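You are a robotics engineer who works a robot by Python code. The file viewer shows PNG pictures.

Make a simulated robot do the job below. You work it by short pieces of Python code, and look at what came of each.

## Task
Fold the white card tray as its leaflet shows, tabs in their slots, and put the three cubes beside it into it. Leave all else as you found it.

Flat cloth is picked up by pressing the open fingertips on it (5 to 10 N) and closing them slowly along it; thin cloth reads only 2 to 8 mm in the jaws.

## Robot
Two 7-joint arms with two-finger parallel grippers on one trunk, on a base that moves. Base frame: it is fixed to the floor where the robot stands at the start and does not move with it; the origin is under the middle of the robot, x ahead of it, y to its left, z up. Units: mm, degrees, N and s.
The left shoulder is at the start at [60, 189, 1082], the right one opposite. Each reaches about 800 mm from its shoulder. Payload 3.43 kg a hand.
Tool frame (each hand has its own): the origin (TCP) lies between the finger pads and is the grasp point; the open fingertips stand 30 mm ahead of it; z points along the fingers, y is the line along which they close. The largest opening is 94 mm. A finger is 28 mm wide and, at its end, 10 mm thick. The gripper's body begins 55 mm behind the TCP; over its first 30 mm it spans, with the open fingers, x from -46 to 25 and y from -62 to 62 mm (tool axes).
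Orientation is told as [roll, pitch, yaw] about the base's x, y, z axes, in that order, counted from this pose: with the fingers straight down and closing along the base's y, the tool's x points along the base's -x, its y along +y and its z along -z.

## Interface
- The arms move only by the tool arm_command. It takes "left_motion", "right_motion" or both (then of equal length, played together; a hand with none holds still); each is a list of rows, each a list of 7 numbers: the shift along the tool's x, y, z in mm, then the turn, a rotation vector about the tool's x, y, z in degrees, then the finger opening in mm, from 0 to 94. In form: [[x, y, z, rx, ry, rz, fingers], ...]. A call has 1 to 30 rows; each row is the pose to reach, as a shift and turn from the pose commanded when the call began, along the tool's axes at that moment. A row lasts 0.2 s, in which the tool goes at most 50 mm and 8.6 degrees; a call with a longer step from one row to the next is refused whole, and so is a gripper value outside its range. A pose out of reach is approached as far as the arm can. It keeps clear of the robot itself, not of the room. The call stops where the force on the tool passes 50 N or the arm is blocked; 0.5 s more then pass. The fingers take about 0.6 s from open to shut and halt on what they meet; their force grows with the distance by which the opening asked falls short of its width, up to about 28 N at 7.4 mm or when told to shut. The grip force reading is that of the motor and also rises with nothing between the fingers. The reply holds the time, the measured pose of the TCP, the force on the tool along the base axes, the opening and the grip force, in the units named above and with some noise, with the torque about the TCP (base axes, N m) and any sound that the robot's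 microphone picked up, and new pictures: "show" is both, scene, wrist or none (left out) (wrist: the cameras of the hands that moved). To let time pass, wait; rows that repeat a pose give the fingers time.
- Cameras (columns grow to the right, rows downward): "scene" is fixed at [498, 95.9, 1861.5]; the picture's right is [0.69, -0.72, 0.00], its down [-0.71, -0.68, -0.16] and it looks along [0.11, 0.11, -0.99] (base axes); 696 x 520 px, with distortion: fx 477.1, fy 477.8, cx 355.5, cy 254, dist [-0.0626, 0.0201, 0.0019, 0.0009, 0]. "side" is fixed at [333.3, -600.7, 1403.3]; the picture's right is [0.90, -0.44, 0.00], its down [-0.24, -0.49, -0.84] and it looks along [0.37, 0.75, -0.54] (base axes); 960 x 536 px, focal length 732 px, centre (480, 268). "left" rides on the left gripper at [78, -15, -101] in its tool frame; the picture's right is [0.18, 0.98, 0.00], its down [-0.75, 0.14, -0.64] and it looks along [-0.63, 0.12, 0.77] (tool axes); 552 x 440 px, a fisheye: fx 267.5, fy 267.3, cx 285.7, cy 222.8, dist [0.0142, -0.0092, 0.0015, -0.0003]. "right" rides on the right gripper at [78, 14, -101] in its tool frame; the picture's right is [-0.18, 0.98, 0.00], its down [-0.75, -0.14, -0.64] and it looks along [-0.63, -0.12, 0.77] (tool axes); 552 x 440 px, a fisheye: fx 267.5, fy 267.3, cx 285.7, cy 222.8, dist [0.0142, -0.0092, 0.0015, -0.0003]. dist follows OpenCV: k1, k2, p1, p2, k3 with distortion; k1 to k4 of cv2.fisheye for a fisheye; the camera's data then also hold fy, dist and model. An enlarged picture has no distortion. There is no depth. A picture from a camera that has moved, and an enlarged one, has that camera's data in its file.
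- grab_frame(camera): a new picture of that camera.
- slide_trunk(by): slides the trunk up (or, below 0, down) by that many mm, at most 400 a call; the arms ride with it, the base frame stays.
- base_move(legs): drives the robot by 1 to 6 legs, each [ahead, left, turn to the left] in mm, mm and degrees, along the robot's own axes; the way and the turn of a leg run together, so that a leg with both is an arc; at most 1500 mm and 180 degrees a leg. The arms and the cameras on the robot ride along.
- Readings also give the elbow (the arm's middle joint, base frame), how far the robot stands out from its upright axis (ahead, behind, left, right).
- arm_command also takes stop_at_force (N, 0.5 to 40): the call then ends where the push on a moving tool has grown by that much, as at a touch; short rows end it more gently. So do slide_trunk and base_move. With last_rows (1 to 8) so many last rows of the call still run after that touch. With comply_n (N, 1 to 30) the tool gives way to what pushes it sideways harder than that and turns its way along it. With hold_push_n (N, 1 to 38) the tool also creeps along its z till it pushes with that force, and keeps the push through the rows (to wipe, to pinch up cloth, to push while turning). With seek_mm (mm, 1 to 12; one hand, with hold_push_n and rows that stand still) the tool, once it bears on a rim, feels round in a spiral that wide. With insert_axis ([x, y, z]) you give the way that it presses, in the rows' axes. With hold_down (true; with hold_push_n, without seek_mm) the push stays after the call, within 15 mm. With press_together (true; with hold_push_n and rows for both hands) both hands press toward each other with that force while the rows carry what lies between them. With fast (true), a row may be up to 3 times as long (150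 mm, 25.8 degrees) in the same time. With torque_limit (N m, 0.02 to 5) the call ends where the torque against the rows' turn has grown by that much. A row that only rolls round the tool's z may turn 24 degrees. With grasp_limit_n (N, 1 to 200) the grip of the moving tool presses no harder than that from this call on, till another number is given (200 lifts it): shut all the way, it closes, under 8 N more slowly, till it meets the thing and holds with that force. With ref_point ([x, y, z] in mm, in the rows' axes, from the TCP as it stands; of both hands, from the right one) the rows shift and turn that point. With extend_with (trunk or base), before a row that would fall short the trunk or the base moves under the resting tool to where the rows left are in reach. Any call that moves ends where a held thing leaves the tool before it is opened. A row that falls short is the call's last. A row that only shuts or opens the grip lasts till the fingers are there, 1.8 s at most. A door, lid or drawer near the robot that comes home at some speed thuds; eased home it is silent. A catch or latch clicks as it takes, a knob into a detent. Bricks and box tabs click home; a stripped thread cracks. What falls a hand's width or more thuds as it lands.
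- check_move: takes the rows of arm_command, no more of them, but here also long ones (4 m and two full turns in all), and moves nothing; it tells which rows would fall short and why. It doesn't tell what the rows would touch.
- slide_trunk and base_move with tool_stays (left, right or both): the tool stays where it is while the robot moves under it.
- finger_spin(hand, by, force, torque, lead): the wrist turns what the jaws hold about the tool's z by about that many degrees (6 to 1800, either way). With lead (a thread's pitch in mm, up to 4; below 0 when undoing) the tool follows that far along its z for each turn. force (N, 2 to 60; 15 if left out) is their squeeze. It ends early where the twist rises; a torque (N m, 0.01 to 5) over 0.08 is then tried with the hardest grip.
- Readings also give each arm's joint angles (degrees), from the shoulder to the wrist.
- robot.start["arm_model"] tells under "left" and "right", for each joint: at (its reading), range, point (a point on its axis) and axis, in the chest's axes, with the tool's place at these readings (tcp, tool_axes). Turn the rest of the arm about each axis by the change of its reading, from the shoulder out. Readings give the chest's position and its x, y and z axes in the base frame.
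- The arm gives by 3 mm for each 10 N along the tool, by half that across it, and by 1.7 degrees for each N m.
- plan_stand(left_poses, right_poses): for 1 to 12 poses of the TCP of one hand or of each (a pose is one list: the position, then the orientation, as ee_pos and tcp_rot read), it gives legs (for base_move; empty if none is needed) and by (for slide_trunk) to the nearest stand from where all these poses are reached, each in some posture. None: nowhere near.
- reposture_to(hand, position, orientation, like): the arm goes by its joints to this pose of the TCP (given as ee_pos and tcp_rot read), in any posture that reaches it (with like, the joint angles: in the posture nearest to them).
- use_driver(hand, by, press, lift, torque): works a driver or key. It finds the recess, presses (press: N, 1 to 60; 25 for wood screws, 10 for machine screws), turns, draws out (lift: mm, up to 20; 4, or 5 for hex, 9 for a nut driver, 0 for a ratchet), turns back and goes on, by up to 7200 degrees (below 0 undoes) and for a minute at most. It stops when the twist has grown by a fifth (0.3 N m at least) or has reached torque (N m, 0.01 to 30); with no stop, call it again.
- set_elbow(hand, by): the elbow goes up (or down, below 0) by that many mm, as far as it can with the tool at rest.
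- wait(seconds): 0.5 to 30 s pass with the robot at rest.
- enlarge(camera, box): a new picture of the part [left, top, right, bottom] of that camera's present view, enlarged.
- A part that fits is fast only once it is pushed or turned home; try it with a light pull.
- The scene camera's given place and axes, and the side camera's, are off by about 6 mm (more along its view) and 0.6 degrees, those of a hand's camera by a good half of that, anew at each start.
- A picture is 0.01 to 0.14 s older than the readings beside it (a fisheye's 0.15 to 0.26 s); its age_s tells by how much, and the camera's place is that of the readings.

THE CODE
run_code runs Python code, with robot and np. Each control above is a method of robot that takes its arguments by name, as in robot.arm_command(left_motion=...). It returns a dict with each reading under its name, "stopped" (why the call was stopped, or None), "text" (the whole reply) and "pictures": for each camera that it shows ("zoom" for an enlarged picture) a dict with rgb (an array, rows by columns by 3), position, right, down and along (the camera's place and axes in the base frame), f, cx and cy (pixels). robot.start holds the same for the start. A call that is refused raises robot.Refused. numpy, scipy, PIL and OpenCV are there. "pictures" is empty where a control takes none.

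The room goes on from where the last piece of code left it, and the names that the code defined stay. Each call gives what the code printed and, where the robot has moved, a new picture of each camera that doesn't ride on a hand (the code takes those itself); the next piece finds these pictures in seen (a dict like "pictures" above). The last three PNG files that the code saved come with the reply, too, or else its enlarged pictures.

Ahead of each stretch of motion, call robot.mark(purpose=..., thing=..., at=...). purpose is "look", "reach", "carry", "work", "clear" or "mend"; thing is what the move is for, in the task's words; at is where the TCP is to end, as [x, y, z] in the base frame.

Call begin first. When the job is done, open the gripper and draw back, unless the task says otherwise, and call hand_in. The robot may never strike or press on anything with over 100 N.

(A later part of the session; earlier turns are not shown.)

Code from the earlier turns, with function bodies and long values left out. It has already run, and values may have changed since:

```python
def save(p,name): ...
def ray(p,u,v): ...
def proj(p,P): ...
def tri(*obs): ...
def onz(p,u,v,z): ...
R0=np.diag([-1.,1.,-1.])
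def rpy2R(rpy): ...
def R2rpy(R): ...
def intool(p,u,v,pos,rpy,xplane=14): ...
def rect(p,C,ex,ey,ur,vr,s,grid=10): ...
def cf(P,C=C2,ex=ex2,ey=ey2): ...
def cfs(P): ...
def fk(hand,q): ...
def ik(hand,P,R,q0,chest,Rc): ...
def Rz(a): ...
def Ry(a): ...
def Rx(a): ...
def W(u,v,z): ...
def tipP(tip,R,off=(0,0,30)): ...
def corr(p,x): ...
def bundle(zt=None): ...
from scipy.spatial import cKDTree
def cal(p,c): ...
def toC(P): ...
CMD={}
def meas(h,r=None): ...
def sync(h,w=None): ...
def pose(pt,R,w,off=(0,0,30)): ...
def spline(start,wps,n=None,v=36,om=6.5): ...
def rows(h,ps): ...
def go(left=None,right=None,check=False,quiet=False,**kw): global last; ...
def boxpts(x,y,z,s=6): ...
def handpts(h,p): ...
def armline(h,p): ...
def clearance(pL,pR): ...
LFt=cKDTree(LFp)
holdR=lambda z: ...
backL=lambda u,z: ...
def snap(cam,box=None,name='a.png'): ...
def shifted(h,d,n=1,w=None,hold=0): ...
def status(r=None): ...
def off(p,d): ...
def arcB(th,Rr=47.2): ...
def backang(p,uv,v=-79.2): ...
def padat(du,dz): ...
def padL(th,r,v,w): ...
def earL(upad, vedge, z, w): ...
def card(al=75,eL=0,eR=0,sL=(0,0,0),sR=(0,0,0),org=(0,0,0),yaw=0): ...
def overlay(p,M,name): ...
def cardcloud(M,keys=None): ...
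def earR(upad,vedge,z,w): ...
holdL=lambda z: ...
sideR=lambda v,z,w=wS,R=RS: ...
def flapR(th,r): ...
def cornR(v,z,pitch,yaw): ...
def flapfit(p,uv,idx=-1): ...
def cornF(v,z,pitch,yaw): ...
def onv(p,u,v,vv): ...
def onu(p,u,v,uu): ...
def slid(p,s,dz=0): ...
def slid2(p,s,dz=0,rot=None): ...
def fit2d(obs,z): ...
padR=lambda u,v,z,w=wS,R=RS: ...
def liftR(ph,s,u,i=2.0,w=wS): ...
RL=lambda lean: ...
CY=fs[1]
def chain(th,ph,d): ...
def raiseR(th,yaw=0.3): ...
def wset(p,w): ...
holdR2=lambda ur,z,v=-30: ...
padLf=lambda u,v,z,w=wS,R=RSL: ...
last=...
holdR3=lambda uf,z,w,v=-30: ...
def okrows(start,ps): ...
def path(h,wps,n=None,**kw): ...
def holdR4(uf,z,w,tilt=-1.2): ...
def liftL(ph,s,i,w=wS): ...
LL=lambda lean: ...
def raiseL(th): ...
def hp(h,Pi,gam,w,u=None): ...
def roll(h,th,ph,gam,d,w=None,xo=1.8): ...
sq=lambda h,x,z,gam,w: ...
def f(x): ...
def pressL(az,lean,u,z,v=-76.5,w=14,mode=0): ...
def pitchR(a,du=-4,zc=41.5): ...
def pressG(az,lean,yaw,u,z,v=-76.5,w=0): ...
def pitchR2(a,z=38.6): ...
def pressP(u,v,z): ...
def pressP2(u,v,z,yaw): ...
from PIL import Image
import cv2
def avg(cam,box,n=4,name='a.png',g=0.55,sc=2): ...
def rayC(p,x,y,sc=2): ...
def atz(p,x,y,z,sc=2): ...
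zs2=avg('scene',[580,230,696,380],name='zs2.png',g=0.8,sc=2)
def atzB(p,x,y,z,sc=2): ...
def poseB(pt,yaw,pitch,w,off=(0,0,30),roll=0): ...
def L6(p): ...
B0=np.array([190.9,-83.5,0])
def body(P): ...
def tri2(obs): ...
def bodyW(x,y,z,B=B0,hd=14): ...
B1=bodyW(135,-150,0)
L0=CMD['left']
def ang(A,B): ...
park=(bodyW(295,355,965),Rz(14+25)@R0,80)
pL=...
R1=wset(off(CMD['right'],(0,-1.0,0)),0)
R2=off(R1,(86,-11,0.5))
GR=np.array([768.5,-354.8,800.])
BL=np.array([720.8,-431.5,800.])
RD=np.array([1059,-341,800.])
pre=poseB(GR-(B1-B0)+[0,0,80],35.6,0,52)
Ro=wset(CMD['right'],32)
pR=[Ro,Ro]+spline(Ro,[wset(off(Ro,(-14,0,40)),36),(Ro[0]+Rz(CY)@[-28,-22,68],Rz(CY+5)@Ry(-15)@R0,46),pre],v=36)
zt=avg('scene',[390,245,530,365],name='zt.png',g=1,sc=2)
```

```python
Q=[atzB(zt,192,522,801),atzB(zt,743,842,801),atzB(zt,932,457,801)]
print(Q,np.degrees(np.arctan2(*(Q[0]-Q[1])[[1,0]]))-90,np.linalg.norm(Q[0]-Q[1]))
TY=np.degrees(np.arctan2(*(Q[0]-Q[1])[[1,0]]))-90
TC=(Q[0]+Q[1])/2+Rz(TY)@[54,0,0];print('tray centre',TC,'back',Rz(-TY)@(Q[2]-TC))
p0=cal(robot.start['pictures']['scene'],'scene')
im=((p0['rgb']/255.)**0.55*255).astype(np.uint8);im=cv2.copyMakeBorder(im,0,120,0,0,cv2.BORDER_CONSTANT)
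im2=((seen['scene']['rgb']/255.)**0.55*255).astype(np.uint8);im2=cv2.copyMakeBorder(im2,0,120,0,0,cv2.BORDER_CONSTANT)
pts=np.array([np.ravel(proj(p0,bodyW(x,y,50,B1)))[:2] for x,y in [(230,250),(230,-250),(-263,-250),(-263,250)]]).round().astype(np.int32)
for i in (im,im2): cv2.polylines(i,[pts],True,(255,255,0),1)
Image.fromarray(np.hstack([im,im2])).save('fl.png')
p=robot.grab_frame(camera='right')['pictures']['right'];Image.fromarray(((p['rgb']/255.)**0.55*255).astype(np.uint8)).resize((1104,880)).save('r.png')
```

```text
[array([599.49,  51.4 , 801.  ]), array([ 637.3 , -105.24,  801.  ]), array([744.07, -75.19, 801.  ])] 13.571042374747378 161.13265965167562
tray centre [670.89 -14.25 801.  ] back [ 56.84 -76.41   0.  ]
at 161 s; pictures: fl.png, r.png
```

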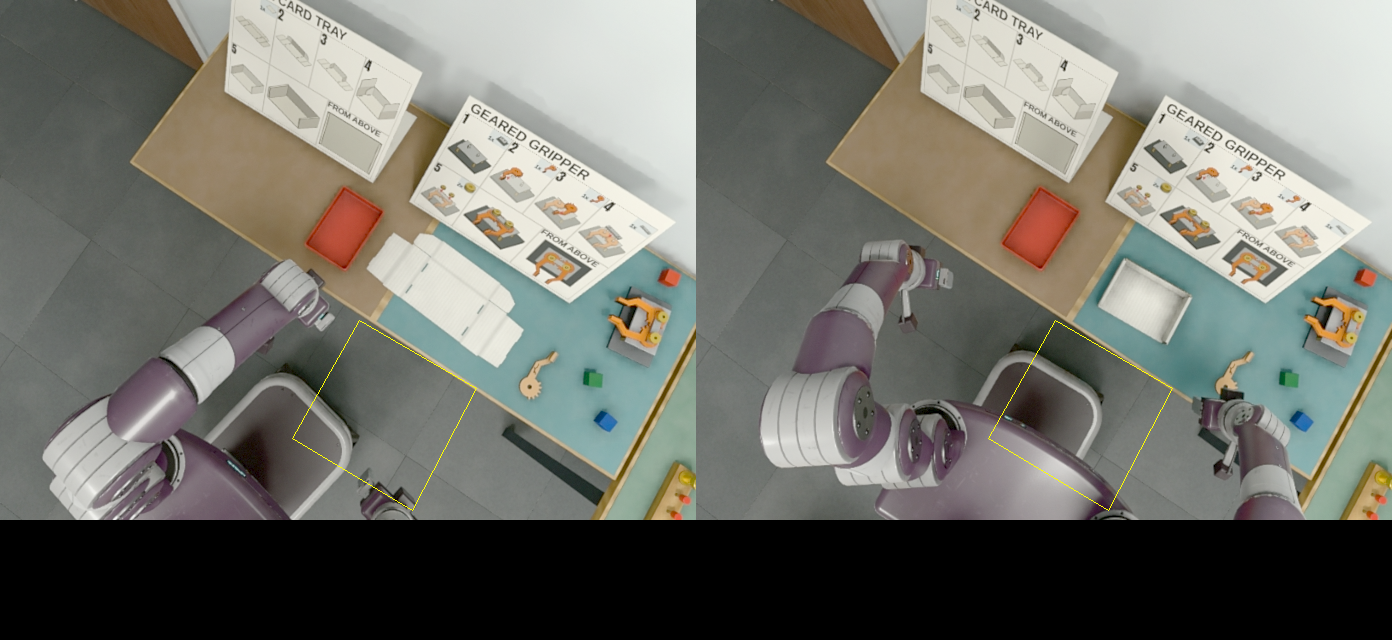

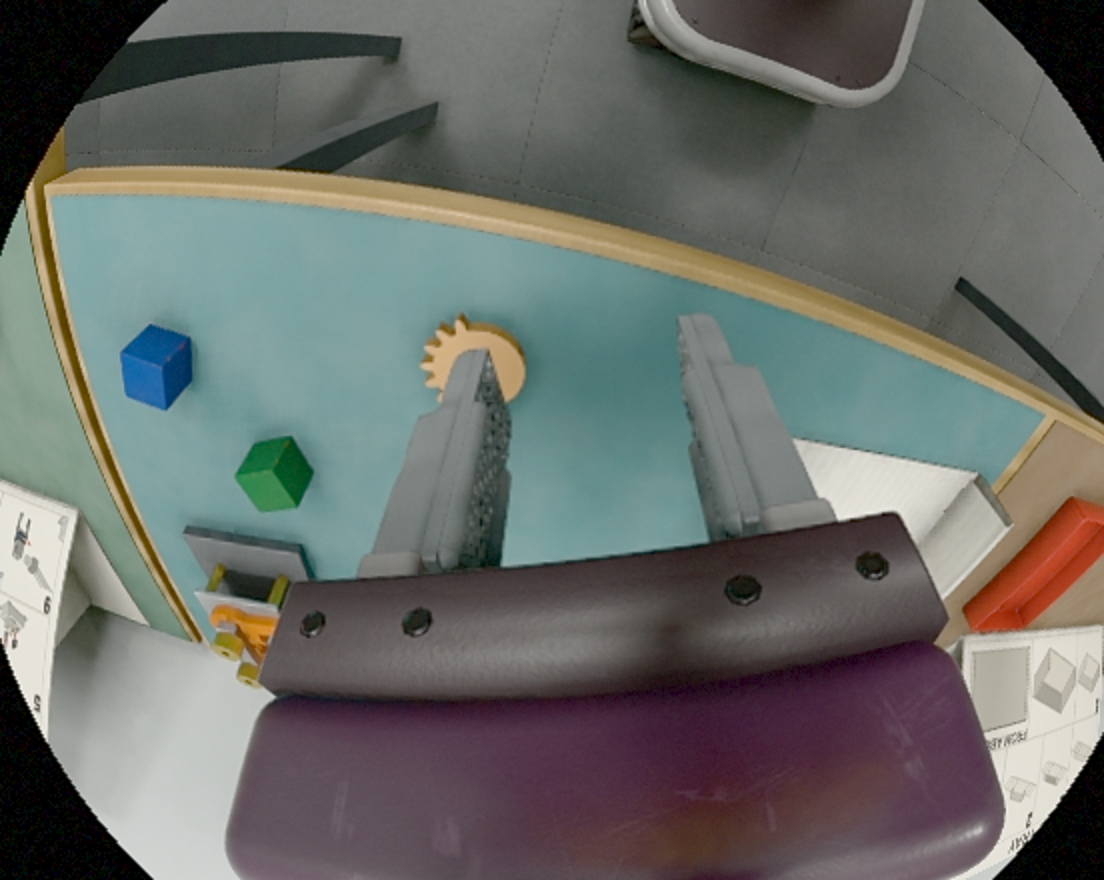

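```python
robot.mark(purpose='reach',thing='green cube',at=(GR+[0,0,38]).tolist())
last=robot.base_move(legs=[[135,-150,0]])
sync('left',80);sync('right',52);print(last['text'])
p=robot.grab_frame(camera='right')['pictures']['right'];pc=cal(p,'right')
def cubeov(pc,c,yaw,name,sc=2,s=29,extra=[]):
    im=cv2.resize(((pc['rgb']/255.)**0.7*255).astype(np.uint8),None,fx=sc,fy=sc,interpolation=cv2.INTER_CUBIC)
    for c_,y_ in [(c,yaw)]+extra:
      for z in (0,s):
        for a,b in [(1,1),(1,-1),(-1,-1),(-1,1)]:
            q=np.ravel(proj(pc,c_+Rz(y_)@[a*s/2,b*s/2,z]))[:2]
            cv2.circle(im,tuple(int(round((x+.5)*sc-.5)) for x in q),2,(255,255,0) if z else (255,0,255),-1)
    Image.fromarray(im).save(name)
cubeov(pc,GR,35.6,'r.png',extra=[(BL,1.6)])
```

```text
time_s: 163.0
left_ee_pos: [558.3, 216.6, 968.9]
left_tcp_rot: [0.7, -0.1, 38.9]
left_wrist_force: [0.1, 0.2, 0.5]
left_torque: [0.0, 0.02, -0.03]
left_grip_width: 80.0
left_grasp_force: 0.1
left_joint angles: [34.5, 16.9, -7.3, 136.6, -1.2, 33.5, -8.6]
left_elbow: [440.3, 80.7, 1380.9]
right_ee_pos: [766.9, -355.6, 910.4]
right_tcp_rot: [0.2, -0.3, 35.6]
right_wrist_force: [-0.1, 0.6, 0.0]
right_torque: [0.02, 0.0, -0.03]
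right_grip_width: 51.6
right_grasp_force: 0.1
right_joint angles: [12.5, 5.3, 35.0, 110.5, 0.7, 28.9, -34.7]
right_elbow: [604.6, -363.3, 1338.2]
trunk travel left (down, up): [-651.0, 339.0]
robot x, y, heading: [356.3, -195.8, 14.1]
stands out: [410.0, 261.0, 409.0, 309.0]
chest position: [357.2, -196.5, 1078.3]
chest axes: [[0.9704, 0.2417, -0.0016], [-0.2417, 0.9704, 0.0003], [0.0016, 0.0001, 1.0]]
at 163 s; pictures: scene, side, r.png
```

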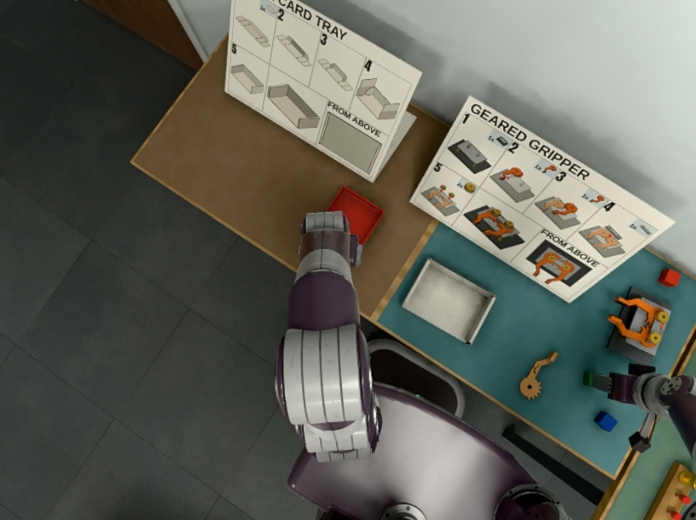

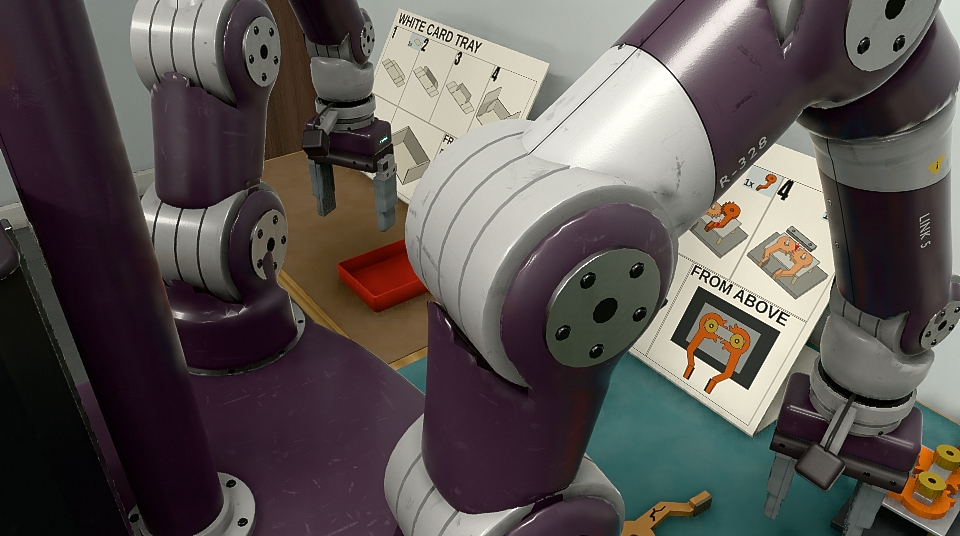

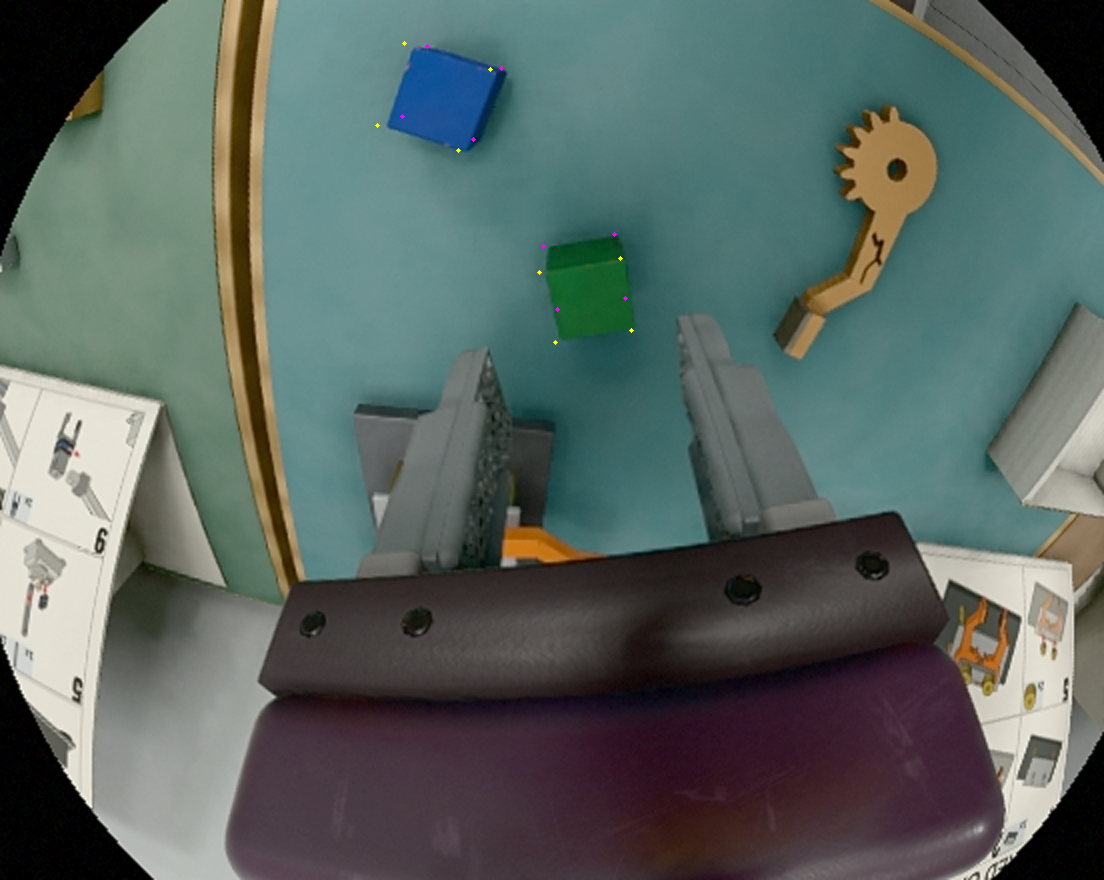

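```python
def topc(pc,pts,z=828):
    Q=np.array([atzB(pc,*q,z) for q in pts]);e=[Q[(i+1)%4]-Q[i] for i in range(4)]
    an=[np.arctan2(x[1],x[0]) for x in e]
    return Q.mean(0),np.degrees(np.angle(np.mean(np.exp(4j*np.array(an)))))/4,[round(float(np.linalg.norm(x)),1) for x in e]
g_=topc(pc,[(546,272),(624,258),(635,328),(561,340)]);b_=topc(pc,[(413,47),(497,72),(466,151),(387,127)]);print(g_,b_)
GR[:2]=(GR[:2]+2*g_[0][:2])/3;BL[:2]=(BL[:2]+2*b_[0][:2])/3
gp=poseB(GR+[0,0,7],35.6,0,52)
robot.mark(purpose='reach',thing='green cube',at=gp[0].tolist())
go(right=path('right',[gp],v=26)+[wset(gp,0)]*3,grasp_limit_n=15)
print(last['right_ee_pos'])
_=snap('right',None,'r.png')
```

```text
(array([ 767.8 , -353.02,  828.  ]), np.float64(35.74699834734111), [28.0, 28.5, 28.4, 28.3]) (array([ 720.85, -428.77,  828.  ]), np.float64(1.8876142509124458), [28.6, 28.3, 28.2, 28.4])
left tip [ 29.18 241.77 138.69] rpy [ 0.7  -0.2  24.88] Fmean [0.07, 0.07, 0.02] T [0.01, -0.03, 0.0] w 80.0 0.1 meas-cmd [-0.32  1.62  1.  ]
right tip [  93.68 -364.76    7.19] rpy [-0.1   0.1  21.68] Fmean [0.03, 0.11, 0.17] T [-0.0, -0.01, -0.01] w 28.6 13.3 meas-cmd [-1.17 -0.42  1.4 ]
stopped: None ['time_s: 166.2']
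[767.0, -354.3, 838.4]
at 166 s; pictures: scene, side, r.png
```

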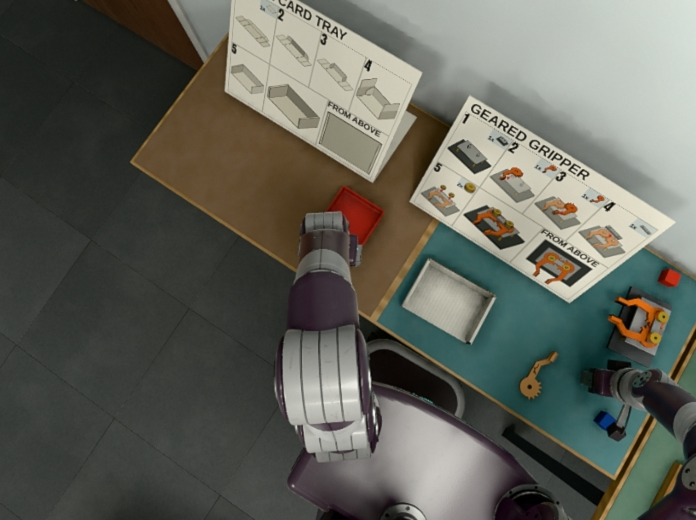

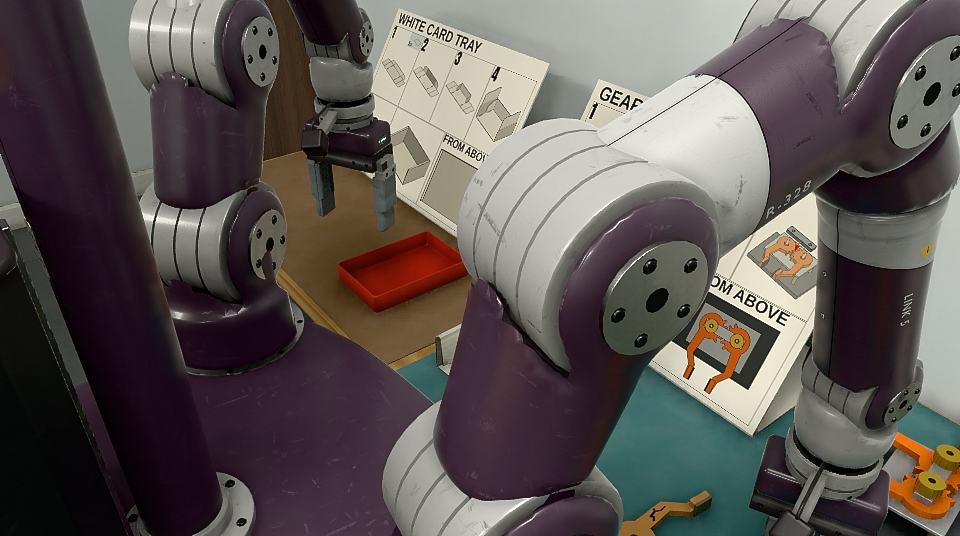

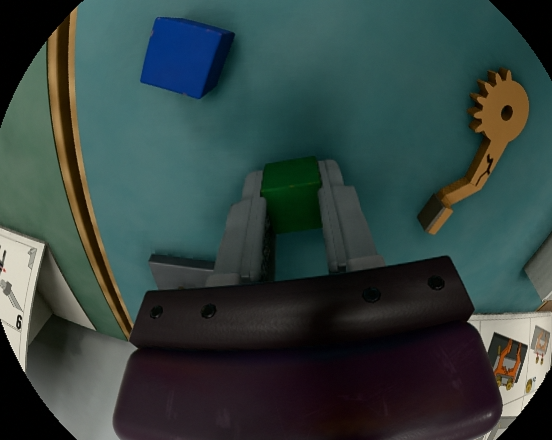

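```python
def TP(u,v,z): return np.r_[(TC+Rz(TY)@[u,v,0])[:2],z]
def upB(p,d): return (p[0]+np.array(d,float),p[1],p[2])
def report(ps):
    print('leaf',min(round(LFt.query(handpts('right',p))[0].min()) for p in ps),'| to left',clearance(CMD['left'],ps[-1])[0])
    print([tuple(np.round(Rz(-TY)@(p[0]+p[1]@[0,0,30]-TC)).astype(int).tolist()) for p in ps])
pl1=poseB(TP(24,27,809),TY,0,0)
s0=CMD['right']
pR=path('right',[upB(s0,(-4,14,38)),poseB(TP(40,-130,886),TY+5,0,0),poseB(TP(26,-10,880),TY,0,0),upB(pl1,(0,0,32)),pl1],v=38)
report(pR)
robot.mark(purpose='carry',thing='green cube',at=pl1[0].tolist())
go(right=pR)
print(last['right_ee_pos'])
_=snap('right',None,'r.png')
```

```text
leaf 115 | to left hands 128 arms(axis) 258 Lhand-Rarm 180 Rhand-Larm 213
[(14, -347, 28), (15, -330, 50), (18, -302, 61), (23, -267, 71), (29, -227, 78), (35, -185, 82), (39, -146, 85), (40, -109, 85), (35, -71, 84), (29, -34, 81), (25, -2, 76), (24, 26, 47), (24, 27, 22), (24, 27, 8)]
left tip [ 29.08 242.88 139.59] rpy [ 0.6  -0.2  24.88] F [-0.02, 0.32, 1.3] T [-0.01, 0.03, 0.05] w 80.0 0.2 meas-cmd [-0.44  2.79  1.9 ]
right tip [106.64  16.29   8.19] rpy [ 0.1  -0.1  -0.22] F [-0.75, 0.7, -0.1] T [0.02, -0.01, 0.0] w 28.6 13.4 meas-cmd [-0.47  0.91  0.4 ]
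stopped: None ['time_s: 169.4']
[687.2, 18.4, 839.4]
at 169 s; pictures: scene, side, r.png
```

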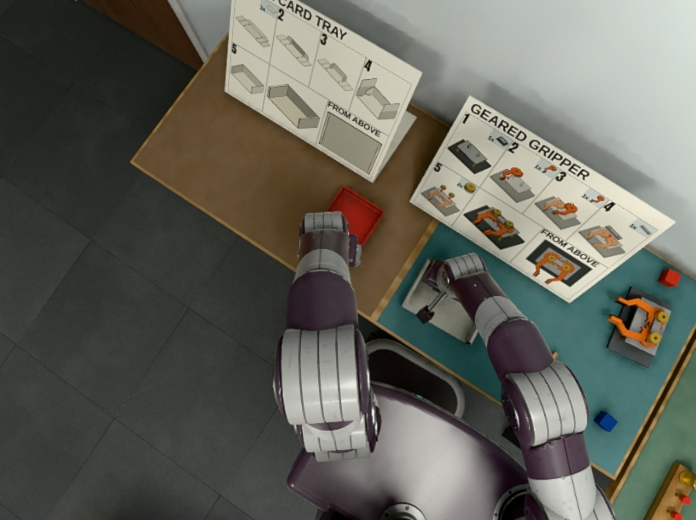

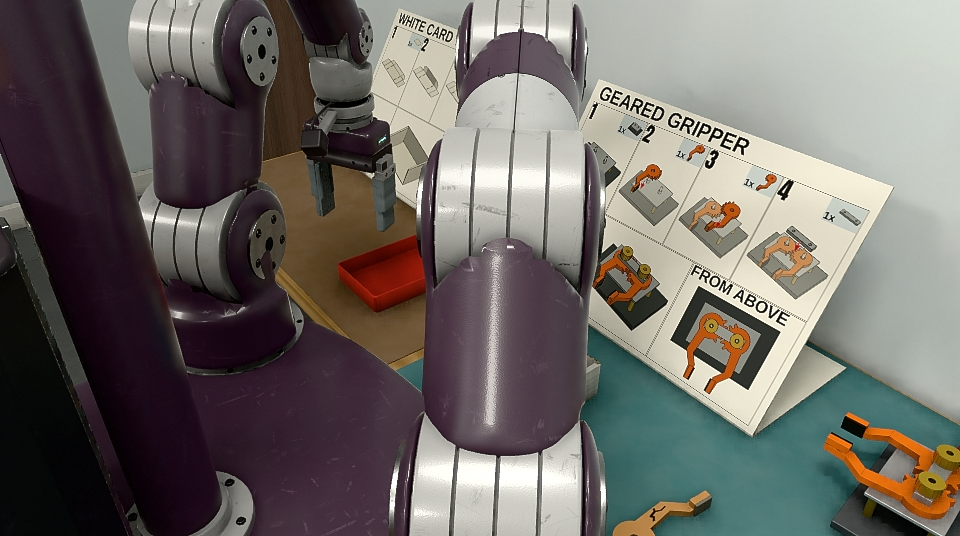

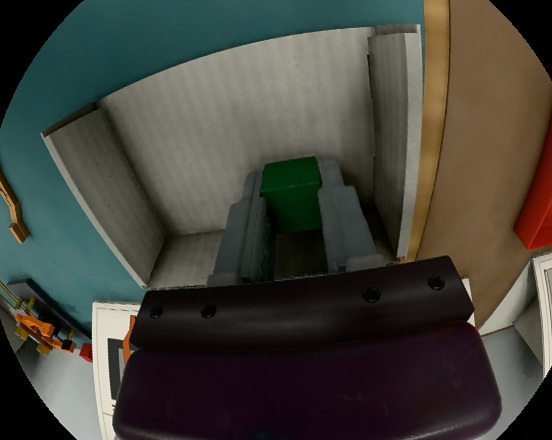

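```python
def release(thing,w=43,dz=0):
    p=wset(upB(CMD['right'],(0,0,dz)),w)
    robot.mark(purpose='clear',thing=thing,at=p[0].tolist());go(right=[p],quiet=True)
    print('released',last['right_grip_width'],last['right_wrist_force'],last.get('heard'))
release('green cube',dz=-0.5)
s0=CMD['right'];bp=poseB(BL+[0,0,7],1.8,0,52)
pR=path('right',[upB(s0,(0,0,36)),poseB(TP(20,-12,876),TY,0,48),poseB(TP(0,-130,880),TY-4,0,52),upB(bp,(-6,42,58)),upB(bp,(0,0,30)),bp],v=40)+[wset(bp,0)]*3
report(pR)
robot.mark(purpose='reach',thing='blue cube',at=bp[0].tolist())
go(right=pR)
print(last['right_ee_pos'])
_=snap('right',None,'r.png')
```

```text
released 43.4 [-0.8, -0.5, -0.3] None
leaf 117 | to left hands 536 arms(axis) 378 Lhand-Rarm 483 Rhand-Larm 481
[(24, 27, 31), (23, 13, 63), (18, -24, 76), (12, -62, 78), (5, -102, 79), (-2, -141, 79), (-9, -181, 78), (-17, -220, 77), (-25, -260, 75), (-32, -299, 73), (-39, -336, 69), (-45, -372, 64), (-49, -411, 46), (-49, -416, 21), (-49, -416, 6), (-49, -416, 6), (-49, -416, 6), (-49, -416, 6)]
left tip [ 28.13 241.3  139.39] rpy [ 0.7  -0.2  24.88] Fmean [0.05, 0.1, -0.07] T [-0.01, -0.01, -0.01] w 80.0 0.1 meas-cmd [-1.36  1.16  1.7 ]
right tip [  28.99 -425.57    6.29] rpy [ -0.1   -0.1  -12.02] Fmean [-0.28, -0.78, 2.04] T [0.05, 0.03, 0.03] w 28.7 13.9 meas-cmd [-1.71  1.12  0.5 ]
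stopped: None ['time_s: 175.1']
[718.9, -429.0, 837.5]
at 175 s; pictures: scene, side, r.png
```

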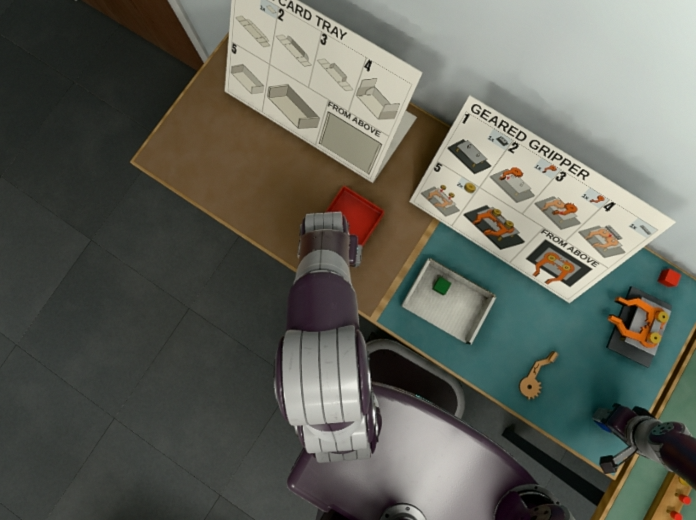

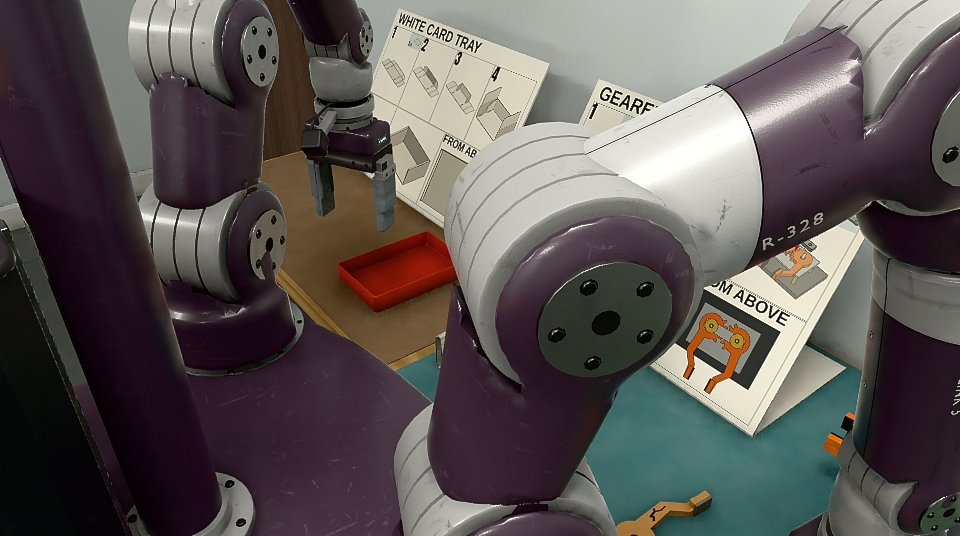

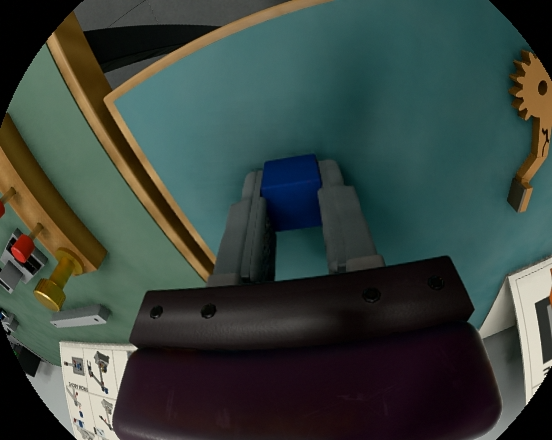

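```python
pl2=poseB(TP(24,-25,808.7),TY,0,0)
s0=CMD['right']
pR=path('right',[upB(s0,(-1,16,36)),poseB(TP(10,-150,886),TY-3,0,0),poseB(TP(23,-52,882),TY,0,0),upB(pl2,(0,0,42)),pl2],v=38)
report(pR)
robot.mark(purpose='carry',thing='blue cube',at=pl2[0].tolist())
go(right=pR)
print(last['right_ee_pos'])
_=snap('right',None,'r.png')
# obstacles near the red cube
def slab(c,z0,z1,n=14):
    c=np.array(c)[:,:2];s=np.linspace(0,1,n*2);o=[]
    for a in s:
        for b in s:
            xy=(1-a)*((1-b)*c[0]+b*c[1])+a*((1-b)*c[3]+b*c[2])
            o+=[np.r_[xy,z] for z in np.linspace(z0,z1,3)]
    return np.array(o)
MD=np.vstack([slab([atzB(zs2,*q,808) for q in [(765,385),(1060,520),(895,941),(592,803)]],800,810),
  slab([atzB(zs2,*q,845) for q in [(838,460),(1054,555),(935,860),(722,760)]],840,857),
  slab([atzB(zs2,*q,860) for q in [(660,455),(900,480),(800,760),(600,610)]],845,865),
  slab([atzB(zs2,*q,873) for q in [(975,545),(1048,575),(962,790),(890,762)]],855,873)])
MDt=cKDTree(MD);nT=np.array([np.cos(np.radians(10.6)),np.sin(np.radians(10.6)),0]);WB=np.array([1086.3,-261,0])@nT
def clr(p):
    H=handpts('right',p);la,q,e=armline('right',p)
    return dict(leaf=round(LFt.query(H)[0].min()),armleaf=round(LFt.query(la)[0].min()),model=round(MDt.query(H)[0].min()),wall=round(WB-(H@nT).max()),ik=round(e))
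for pit in (6,8,10,12,14,16): print(pit,clr(poseB(RD+[0,0,17],15,pit,52,(0,0,21))))
```

```text
leaf 113 | to left hands 177 arms(axis) 284 Lhand-Rarm 229 Rhand-Larm 242
[(-48, -409, 27), (-44, -391, 47), (-39, -366, 57), (-32, -335, 66), (-23, -299, 73), (-15, -261, 78), (-6, -222, 82), (3, -183, 84), (10, -148, 85), (17, -111, 84), (21, -75, 83), (23, -44, 78), (24, -25, 47), (24, -25, 21), (24, -25, 8)]
left tip [ 28.79 243.13 137.99] rpy [ 0.6  -0.1  24.88] F [0.17, -0.56, -0.6] T [-0.0, -0.01, 0.01] w 80.0 0.0 meas-cmd [-0.68  3.06  0.3 ]
right tip [106.46 -34.79   7.59] rpy [ 0.1  -0.1  -0.32] F [-0.75, 0.29, 2.9] T [0.04, 0.03, -0.02] w 28.7 13.7 meas-cmd [-0.24  1.83  0.1 ]
stopped: None ['time_s: 178.9']
[699.4, -31.2, 838.8]
6 {'leaf': 123, 'armleaf': 162, 'model': 37, 'wall': 3, 'ik': 2}
8 {'leaf': 123, 'armleaf': 163, 'model': 36, 'wall': 6, 'ik': 0}
10 {'leaf': 124, 'armleaf': 165, 'model': 32, 'wall': 9, 'ik': 0}
12 {'leaf': 123, 'armleaf': 166, 'model': 27, 'wall': 12, 'ik': 0}
14 {'leaf': 123, 'armleaf': 168, 'model': 23, 'wall': 15, 'ik': 0}
16 {'leaf': 122, 'armleaf': 169, 'model': 18, 'wall': 18, 'ik': 0}
at 179 s; pictures: scene, side, r.png
```

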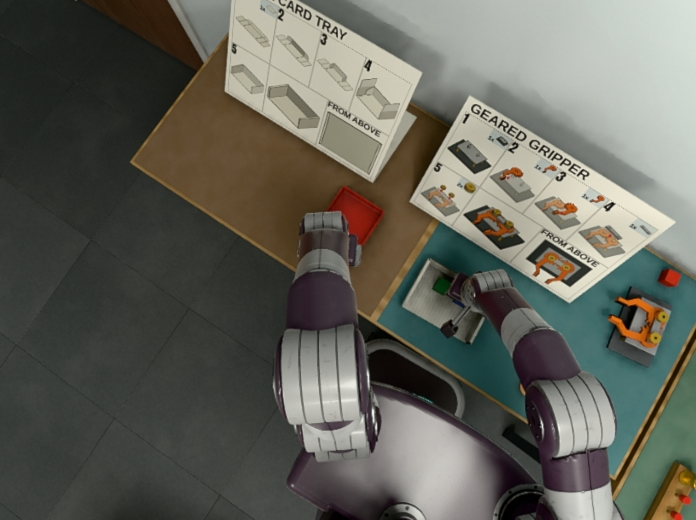

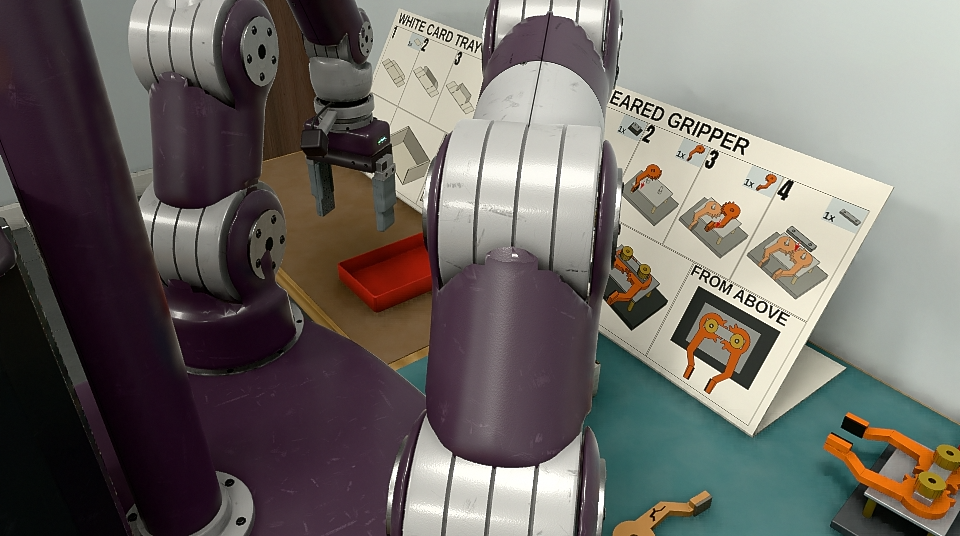

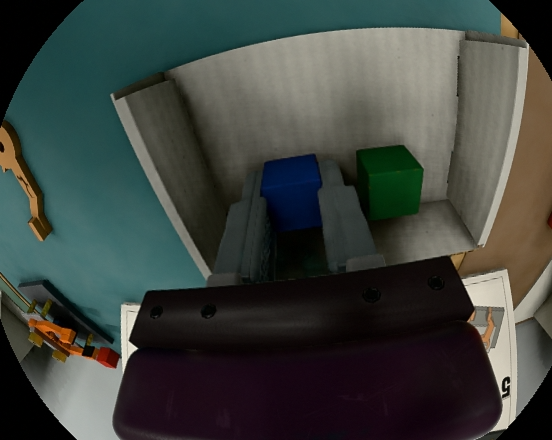

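```python
PIT=13
def redpose(c,yaw,w,dz=0): return poseB(np.r_[c[:2],c[2]+18+dz]-Rz(yaw)@[1.5,0,0],yaw,PIT,w,(0,0,21))
s0=wset(CMD['right'],42)
prer=upB(redpose(RD,15,52),Rz(15)@[-10,0,52])
wp=[upB(s0,(0,0,44)),poseB(TP(32,-52,884),TY,2,46),poseB((830,-255,912),14.5,8,52),poseB((985,-345,908),15,PIT,52),prer]
pR=spline(s0,wp,v=40);print(okrows(s0,pR),len(pR))
for p in pR: print(np.round(p[0]+p[1]@[0,0,30]),clr(p))
report(pR)
_=go(right=pR+[redpose(RD,15,52)],check=True)
```

```text
True 16
[700. -33. 832.] {'leaf': 114, 'armleaf': 239, 'model': 250, 'wall': 290, 'ik': 0}
[703. -39. 868.] {'leaf': 125, 'armleaf': 257, 'model': 254, 'wall': 289, 'ik': 0}
[720. -67. 887.] {'leaf': 126, 'armleaf': 264, 'model': 226, 'wall': 282, 'ik': 0}
[736. -99. 896.] {'leaf': 121, 'armleaf': 264, 'model': 192, 'wall': 273, 'ik': 0}
[ 753. -135.  902.] {'leaf': 115, 'armleaf': 261, 'model': 154, 'wall': 264, 'ik': 0}
[ 773. -173.  907.] {'leaf': 107, 'armleaf': 256, 'model': 117, 'wall': 254, 'ik': 0}
[ 794. -209.  910.] {'leaf': 97, 'armleaf': 248, 'model': 83, 'wall': 241, 'ik': 0}
[ 817. -241.  912.] {'leaf': 86, 'armleaf': 239, 'model': 59, 'wall': 226, 'ik': 0}
[ 843. -267.  912.] {'leaf': 70, 'armleaf': 230, 'model': 50, 'wall': 207, 'ik': 0}
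[ 875. -294.  912.] {'leaf': 65, 'armleaf': 222, 'model': 45, 'wall': 183, 'ik': 0}
[ 911. -319.  911.] {'leaf': 79, 'armleaf': 216, 'model': 36, 'wall': 154, 'ik': 0}
[ 948. -337.  910.] {'leaf': 96, 'armleaf': 211, 'model': 34, 'wall': 123, 'ik': 0}
[ 983. -345.  908.] {'leaf': 103, 'armleaf': 203, 'model': 33, 'wall': 91, 'ik': 0}
[1015. -345.  894.] {'leaf': 109, 'armleaf': 188, 'model': 36, 'wall': 59, 'ik': 0}
[1039. -344.  872.] {'leaf': 115, 'armleaf': 178, 'model': 43, 'wall': 36, 'ik': 0}
[1050. -343.  861.] {'leaf': 117, 'armleaf': 174, 'model': 52, 'wall': 25, 'ik': 0}
leaf 65 | to left hands 602 arms(axis) 378 Lhand-Rarm 481 Rhand-Larm 643
[(24, -25, 31), (26, -31, 67), (35, -63, 86), (43, -98, 95), (52, -137, 101), (62, -178, 106), (74, -218, 109), (89, -255, 111), (108, -286, 111), (133, -320, 111), (162, -352, 110), (194, -379, 109), (226, -395, 107), (257, -402, 93), (280, -407, 71), (291, -409, 60)]
17 rows: every row is in reach
at 179 s; pictures: scene, side
```

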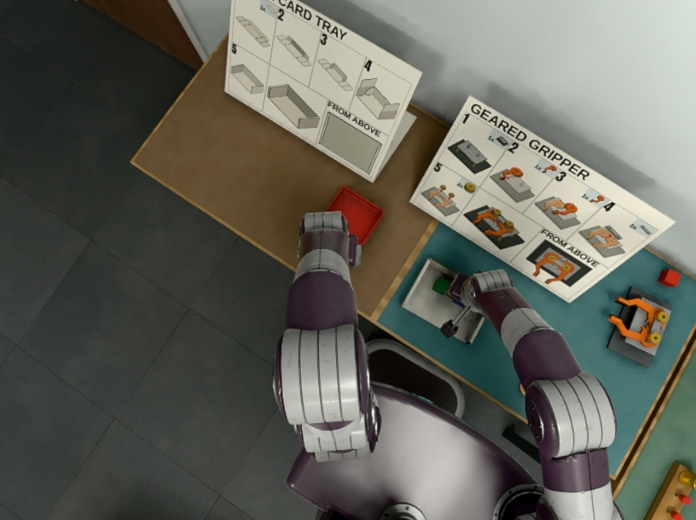

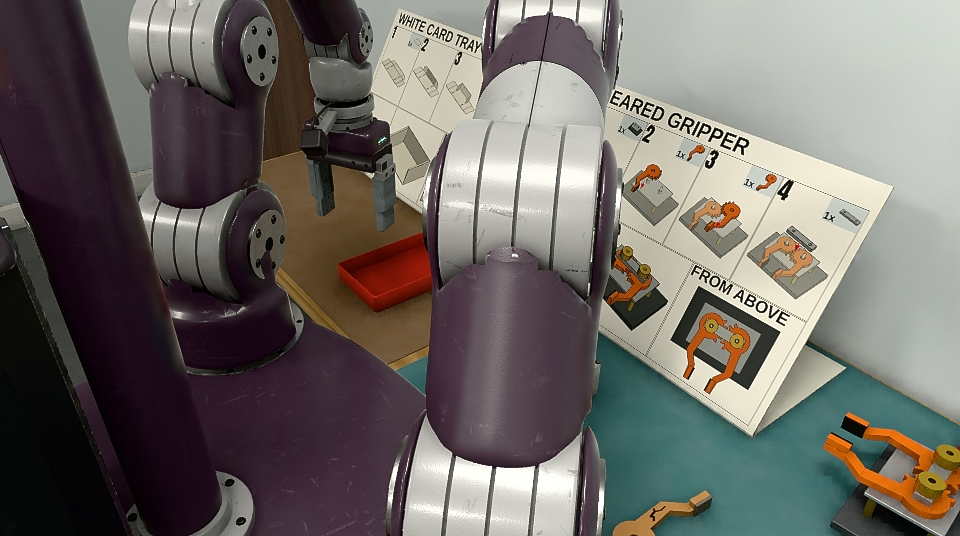

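```python
release('blue cube',w=42)
pR=path('right',wp,v=40)
robot.mark(purpose='reach',thing='red cube',at=redpose(RD,15,52)[0].tolist())
go(right=pR)
print(last['right_ee_pos'],last['right_joint angles'])
pc=cal(robot.grab_frame(camera='right')['pictures']['right'],'right')
cubeov(pc,RD,15,'r.png',s=28.5)
```

```text
released 42.6 [0.8, -0.2, 0.5] None
left tip [ 28.62 242.01 138.89] rpy [ 0.7  -0.2  24.88] F [0.36, 0.63, -0.7] T [-0.01, 0.0, -0.01] w 80.0 0.1 meas-cmd [-0.87  1.87  1.2 ]
right tip [ 372.19 -422.9    59.04] rpy [ -0.1  -12.9    1.08] F [0.63, -0.36, 0.1] T [0.0, 0.01, -0.01] w 52.8 0.0 meas-cmd [ 1.48 -0.16 -0.96]
stopped: None ['time_s: 183.5']
[1044.8, -345.0, 889.5] [13.2, 54.4, 13.2, 53.1, 4.2, 46.9, -16.9]
at 184 s; pictures: scene, side, r.png
```

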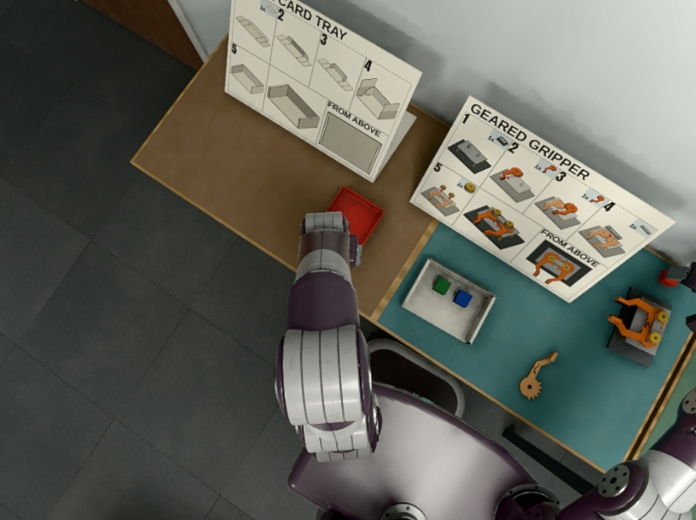

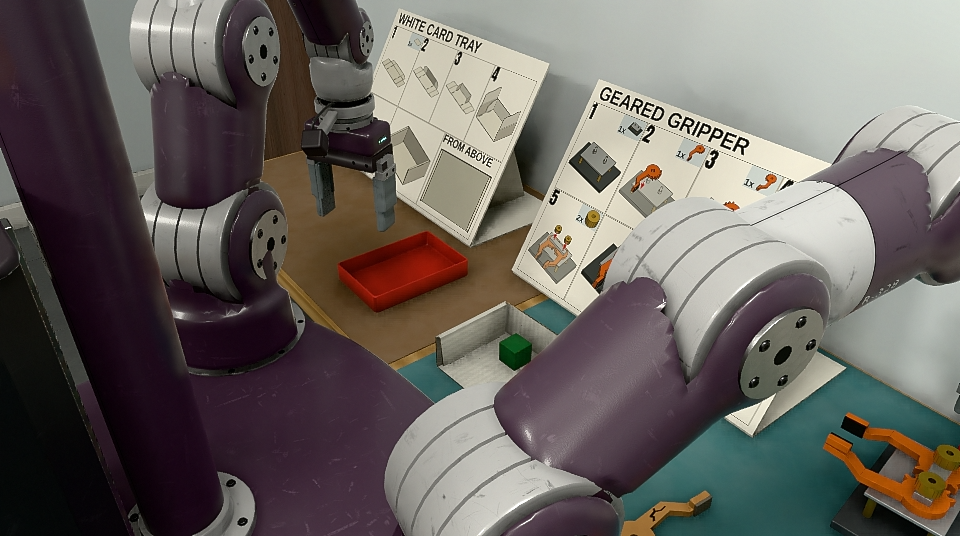

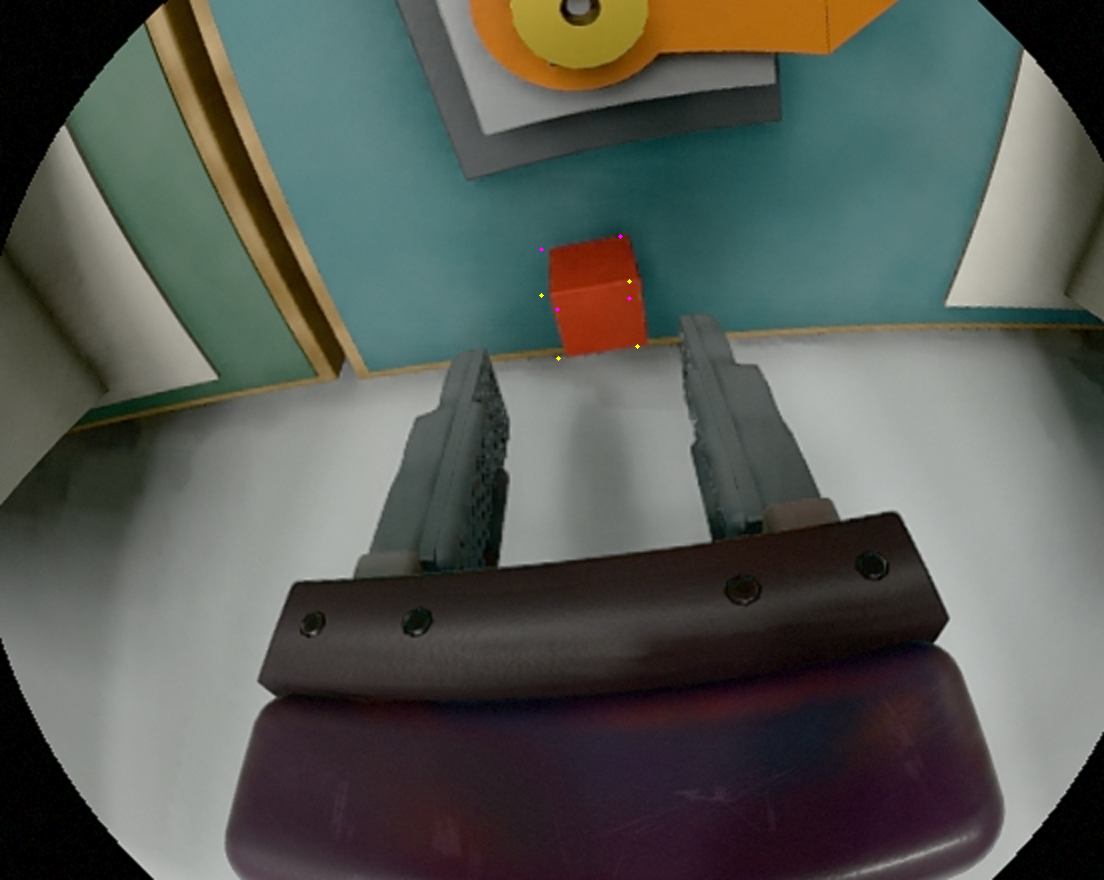

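```python
r_=topc(pc,[(551,292),(641,278),(648,344),(567,356)]);print(r_)
RD[:2]=(RD[:2]+4*r_[0][:2])/5
rp=redpose(RD,15,52);print(clr(rp))
go(right=path('right',[rp],v=20)+[wset(rp,0)]*3)
print(last['right_ee_pos'])
_=snap('right',None,'r.png')
```

```text
(array([1058.12, -337.46,  828.  ]), np.float64(14.725277932465001), [29.1, 28.8, 29.2, 28.8])
{'leaf': 120, 'armleaf': 164, 'model': 26, 'wall': 15, 'ik': 0}
left tip [ 28.64 242.11 138.89] rpy [ 0.7  -0.2  24.88] Fmean [-0.2, -0.21, 0.26] T [-0.03, -0.02, -0.01] w 80.0 0.1 meas-cmd [-0.85  1.96  1.2 ]
right tip [ 380.78 -418.52    8.56] rpy [ -0.3  -13.     1.28] Fmean [0.03, 0.07, 0.12] T [0.02, -0.0, 0.01] w 28.6 13.6 meas-cmd [0.01 1.21 0.54]
stopped: None ['time_s: 186.5']
[1052.0, -338.6, 839.0]
at 187 s; pictures: scene, side, r.png
```

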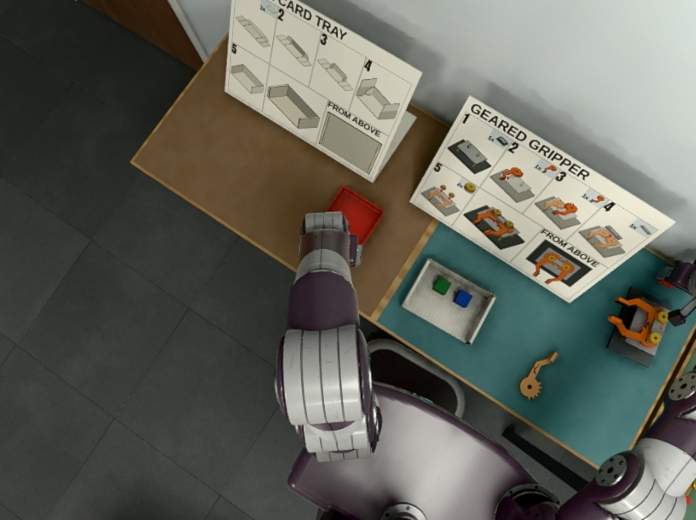

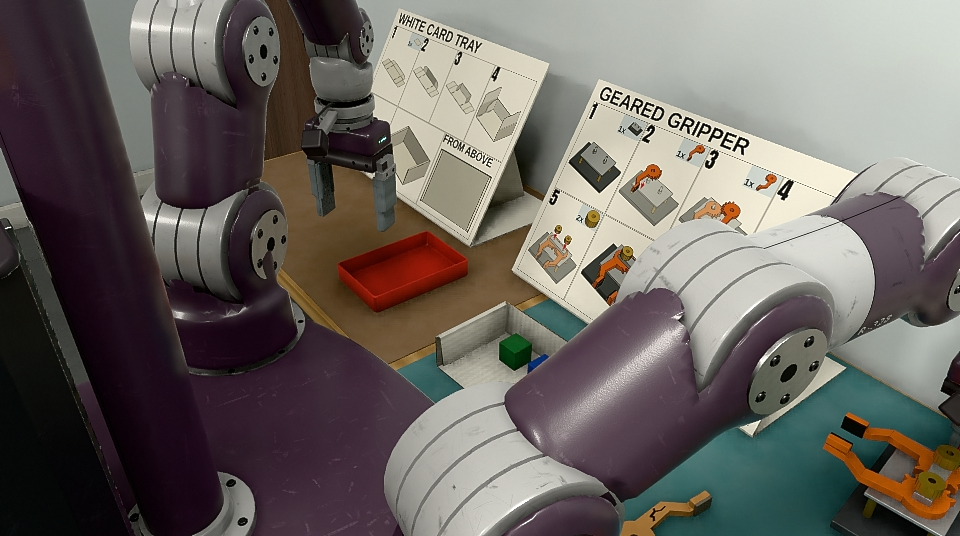

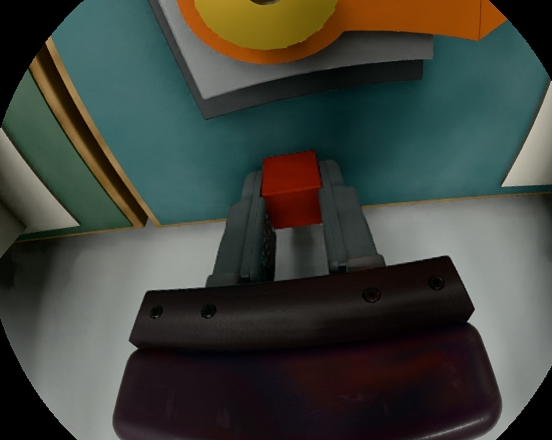

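```python
s0=CMD['right'];pl3=redpose(TP(-16,1,801.7),TY,0)
wp=[upB(s0,Rz(15)@[-9,0,58]),redpose(np.array([990,-342,904.]),15,0),redpose(np.array([825,-250,906.]),14.5,0),redpose(TP(-4,-42,876),TY,0),upB(pl3,(0,0,38)),pl3]
pR=path('right',wp,v=38)
cs=[clr(p) for p in pR];print({k:min(c[k] for c in cs) for k in cs[0]});report(pR)
Bn=np.array([356.3,-195.8,0])
def chestgap(p):
    H=(handpts('right',p)-Bn)@Rz(14.1);H=H[H[:,2]<1000];return round((H[:,0]-(168-34*(H[:,1]/180)**2)).min())
print('chest',[chestgap(p) for p in pR])
r=go(right=pR,check=True)
if 'every row' in r['text'] and min(c['model'] for c in cs)>25 and min(map(chestgap,pR))>20:
    robot.mark(purpose='carry',thing='red cube',at=pl3[0].tolist())
    go(right=pR);print(last['right_ee_pos']);_=snap('right',None,'r.png')
```

```text
{'leaf': 77, 'armleaf': 167, 'model': 38, 'wall': 17, 'ik': 0}
leaf 77 | to left hands 139 arms(axis) 222 Lhand-Rarm 185 Rhand-Larm 187
[(300, -406, 31), (292, -406, 66), (269, -401, 96), (234, -394, 112), (204, -380, 113), (174, -357, 114), (145, -328, 114), (119, -296, 114), (96, -266, 114), (76, -236, 114), (57, -202, 111), (41, -166, 108), (27, -129, 103), (14, -94, 97), (2, -60, 89), (-8, -27, 78), (-15, 1, 51), (-15, 1, 25), (-15, 1, 10)]
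chest [411, 405, 385, 430, 393, 352, 312, 275, 244, 218, 195, 86, 71, 57, 44, 36, 29, 29, 29]
19 rows: every row is in reach
left tip [ 28.37 242.54 137.99] rpy [ 0.6  -0.2  24.88] F [0.75, 0.53, -0.2] T [-0.03, 0.02, 0.0] w 80.0 0.0 meas-cmd [-1.14  2.45  0.3 ]
right tip [67.99 -8.32  9.07] rpy [  0.   -13.1   -0.22] F [-0.41, -0.82, 0.2] T [0.0, 0.01, 0.02] w 28.6 13.0 meas-cmd [ 0.56  2.02 -0.66]
stopped: None ['time_s: 190.7']
[649.1, -16.4, 839.5]
at 191 s; pictures: scene, side, r.png
```

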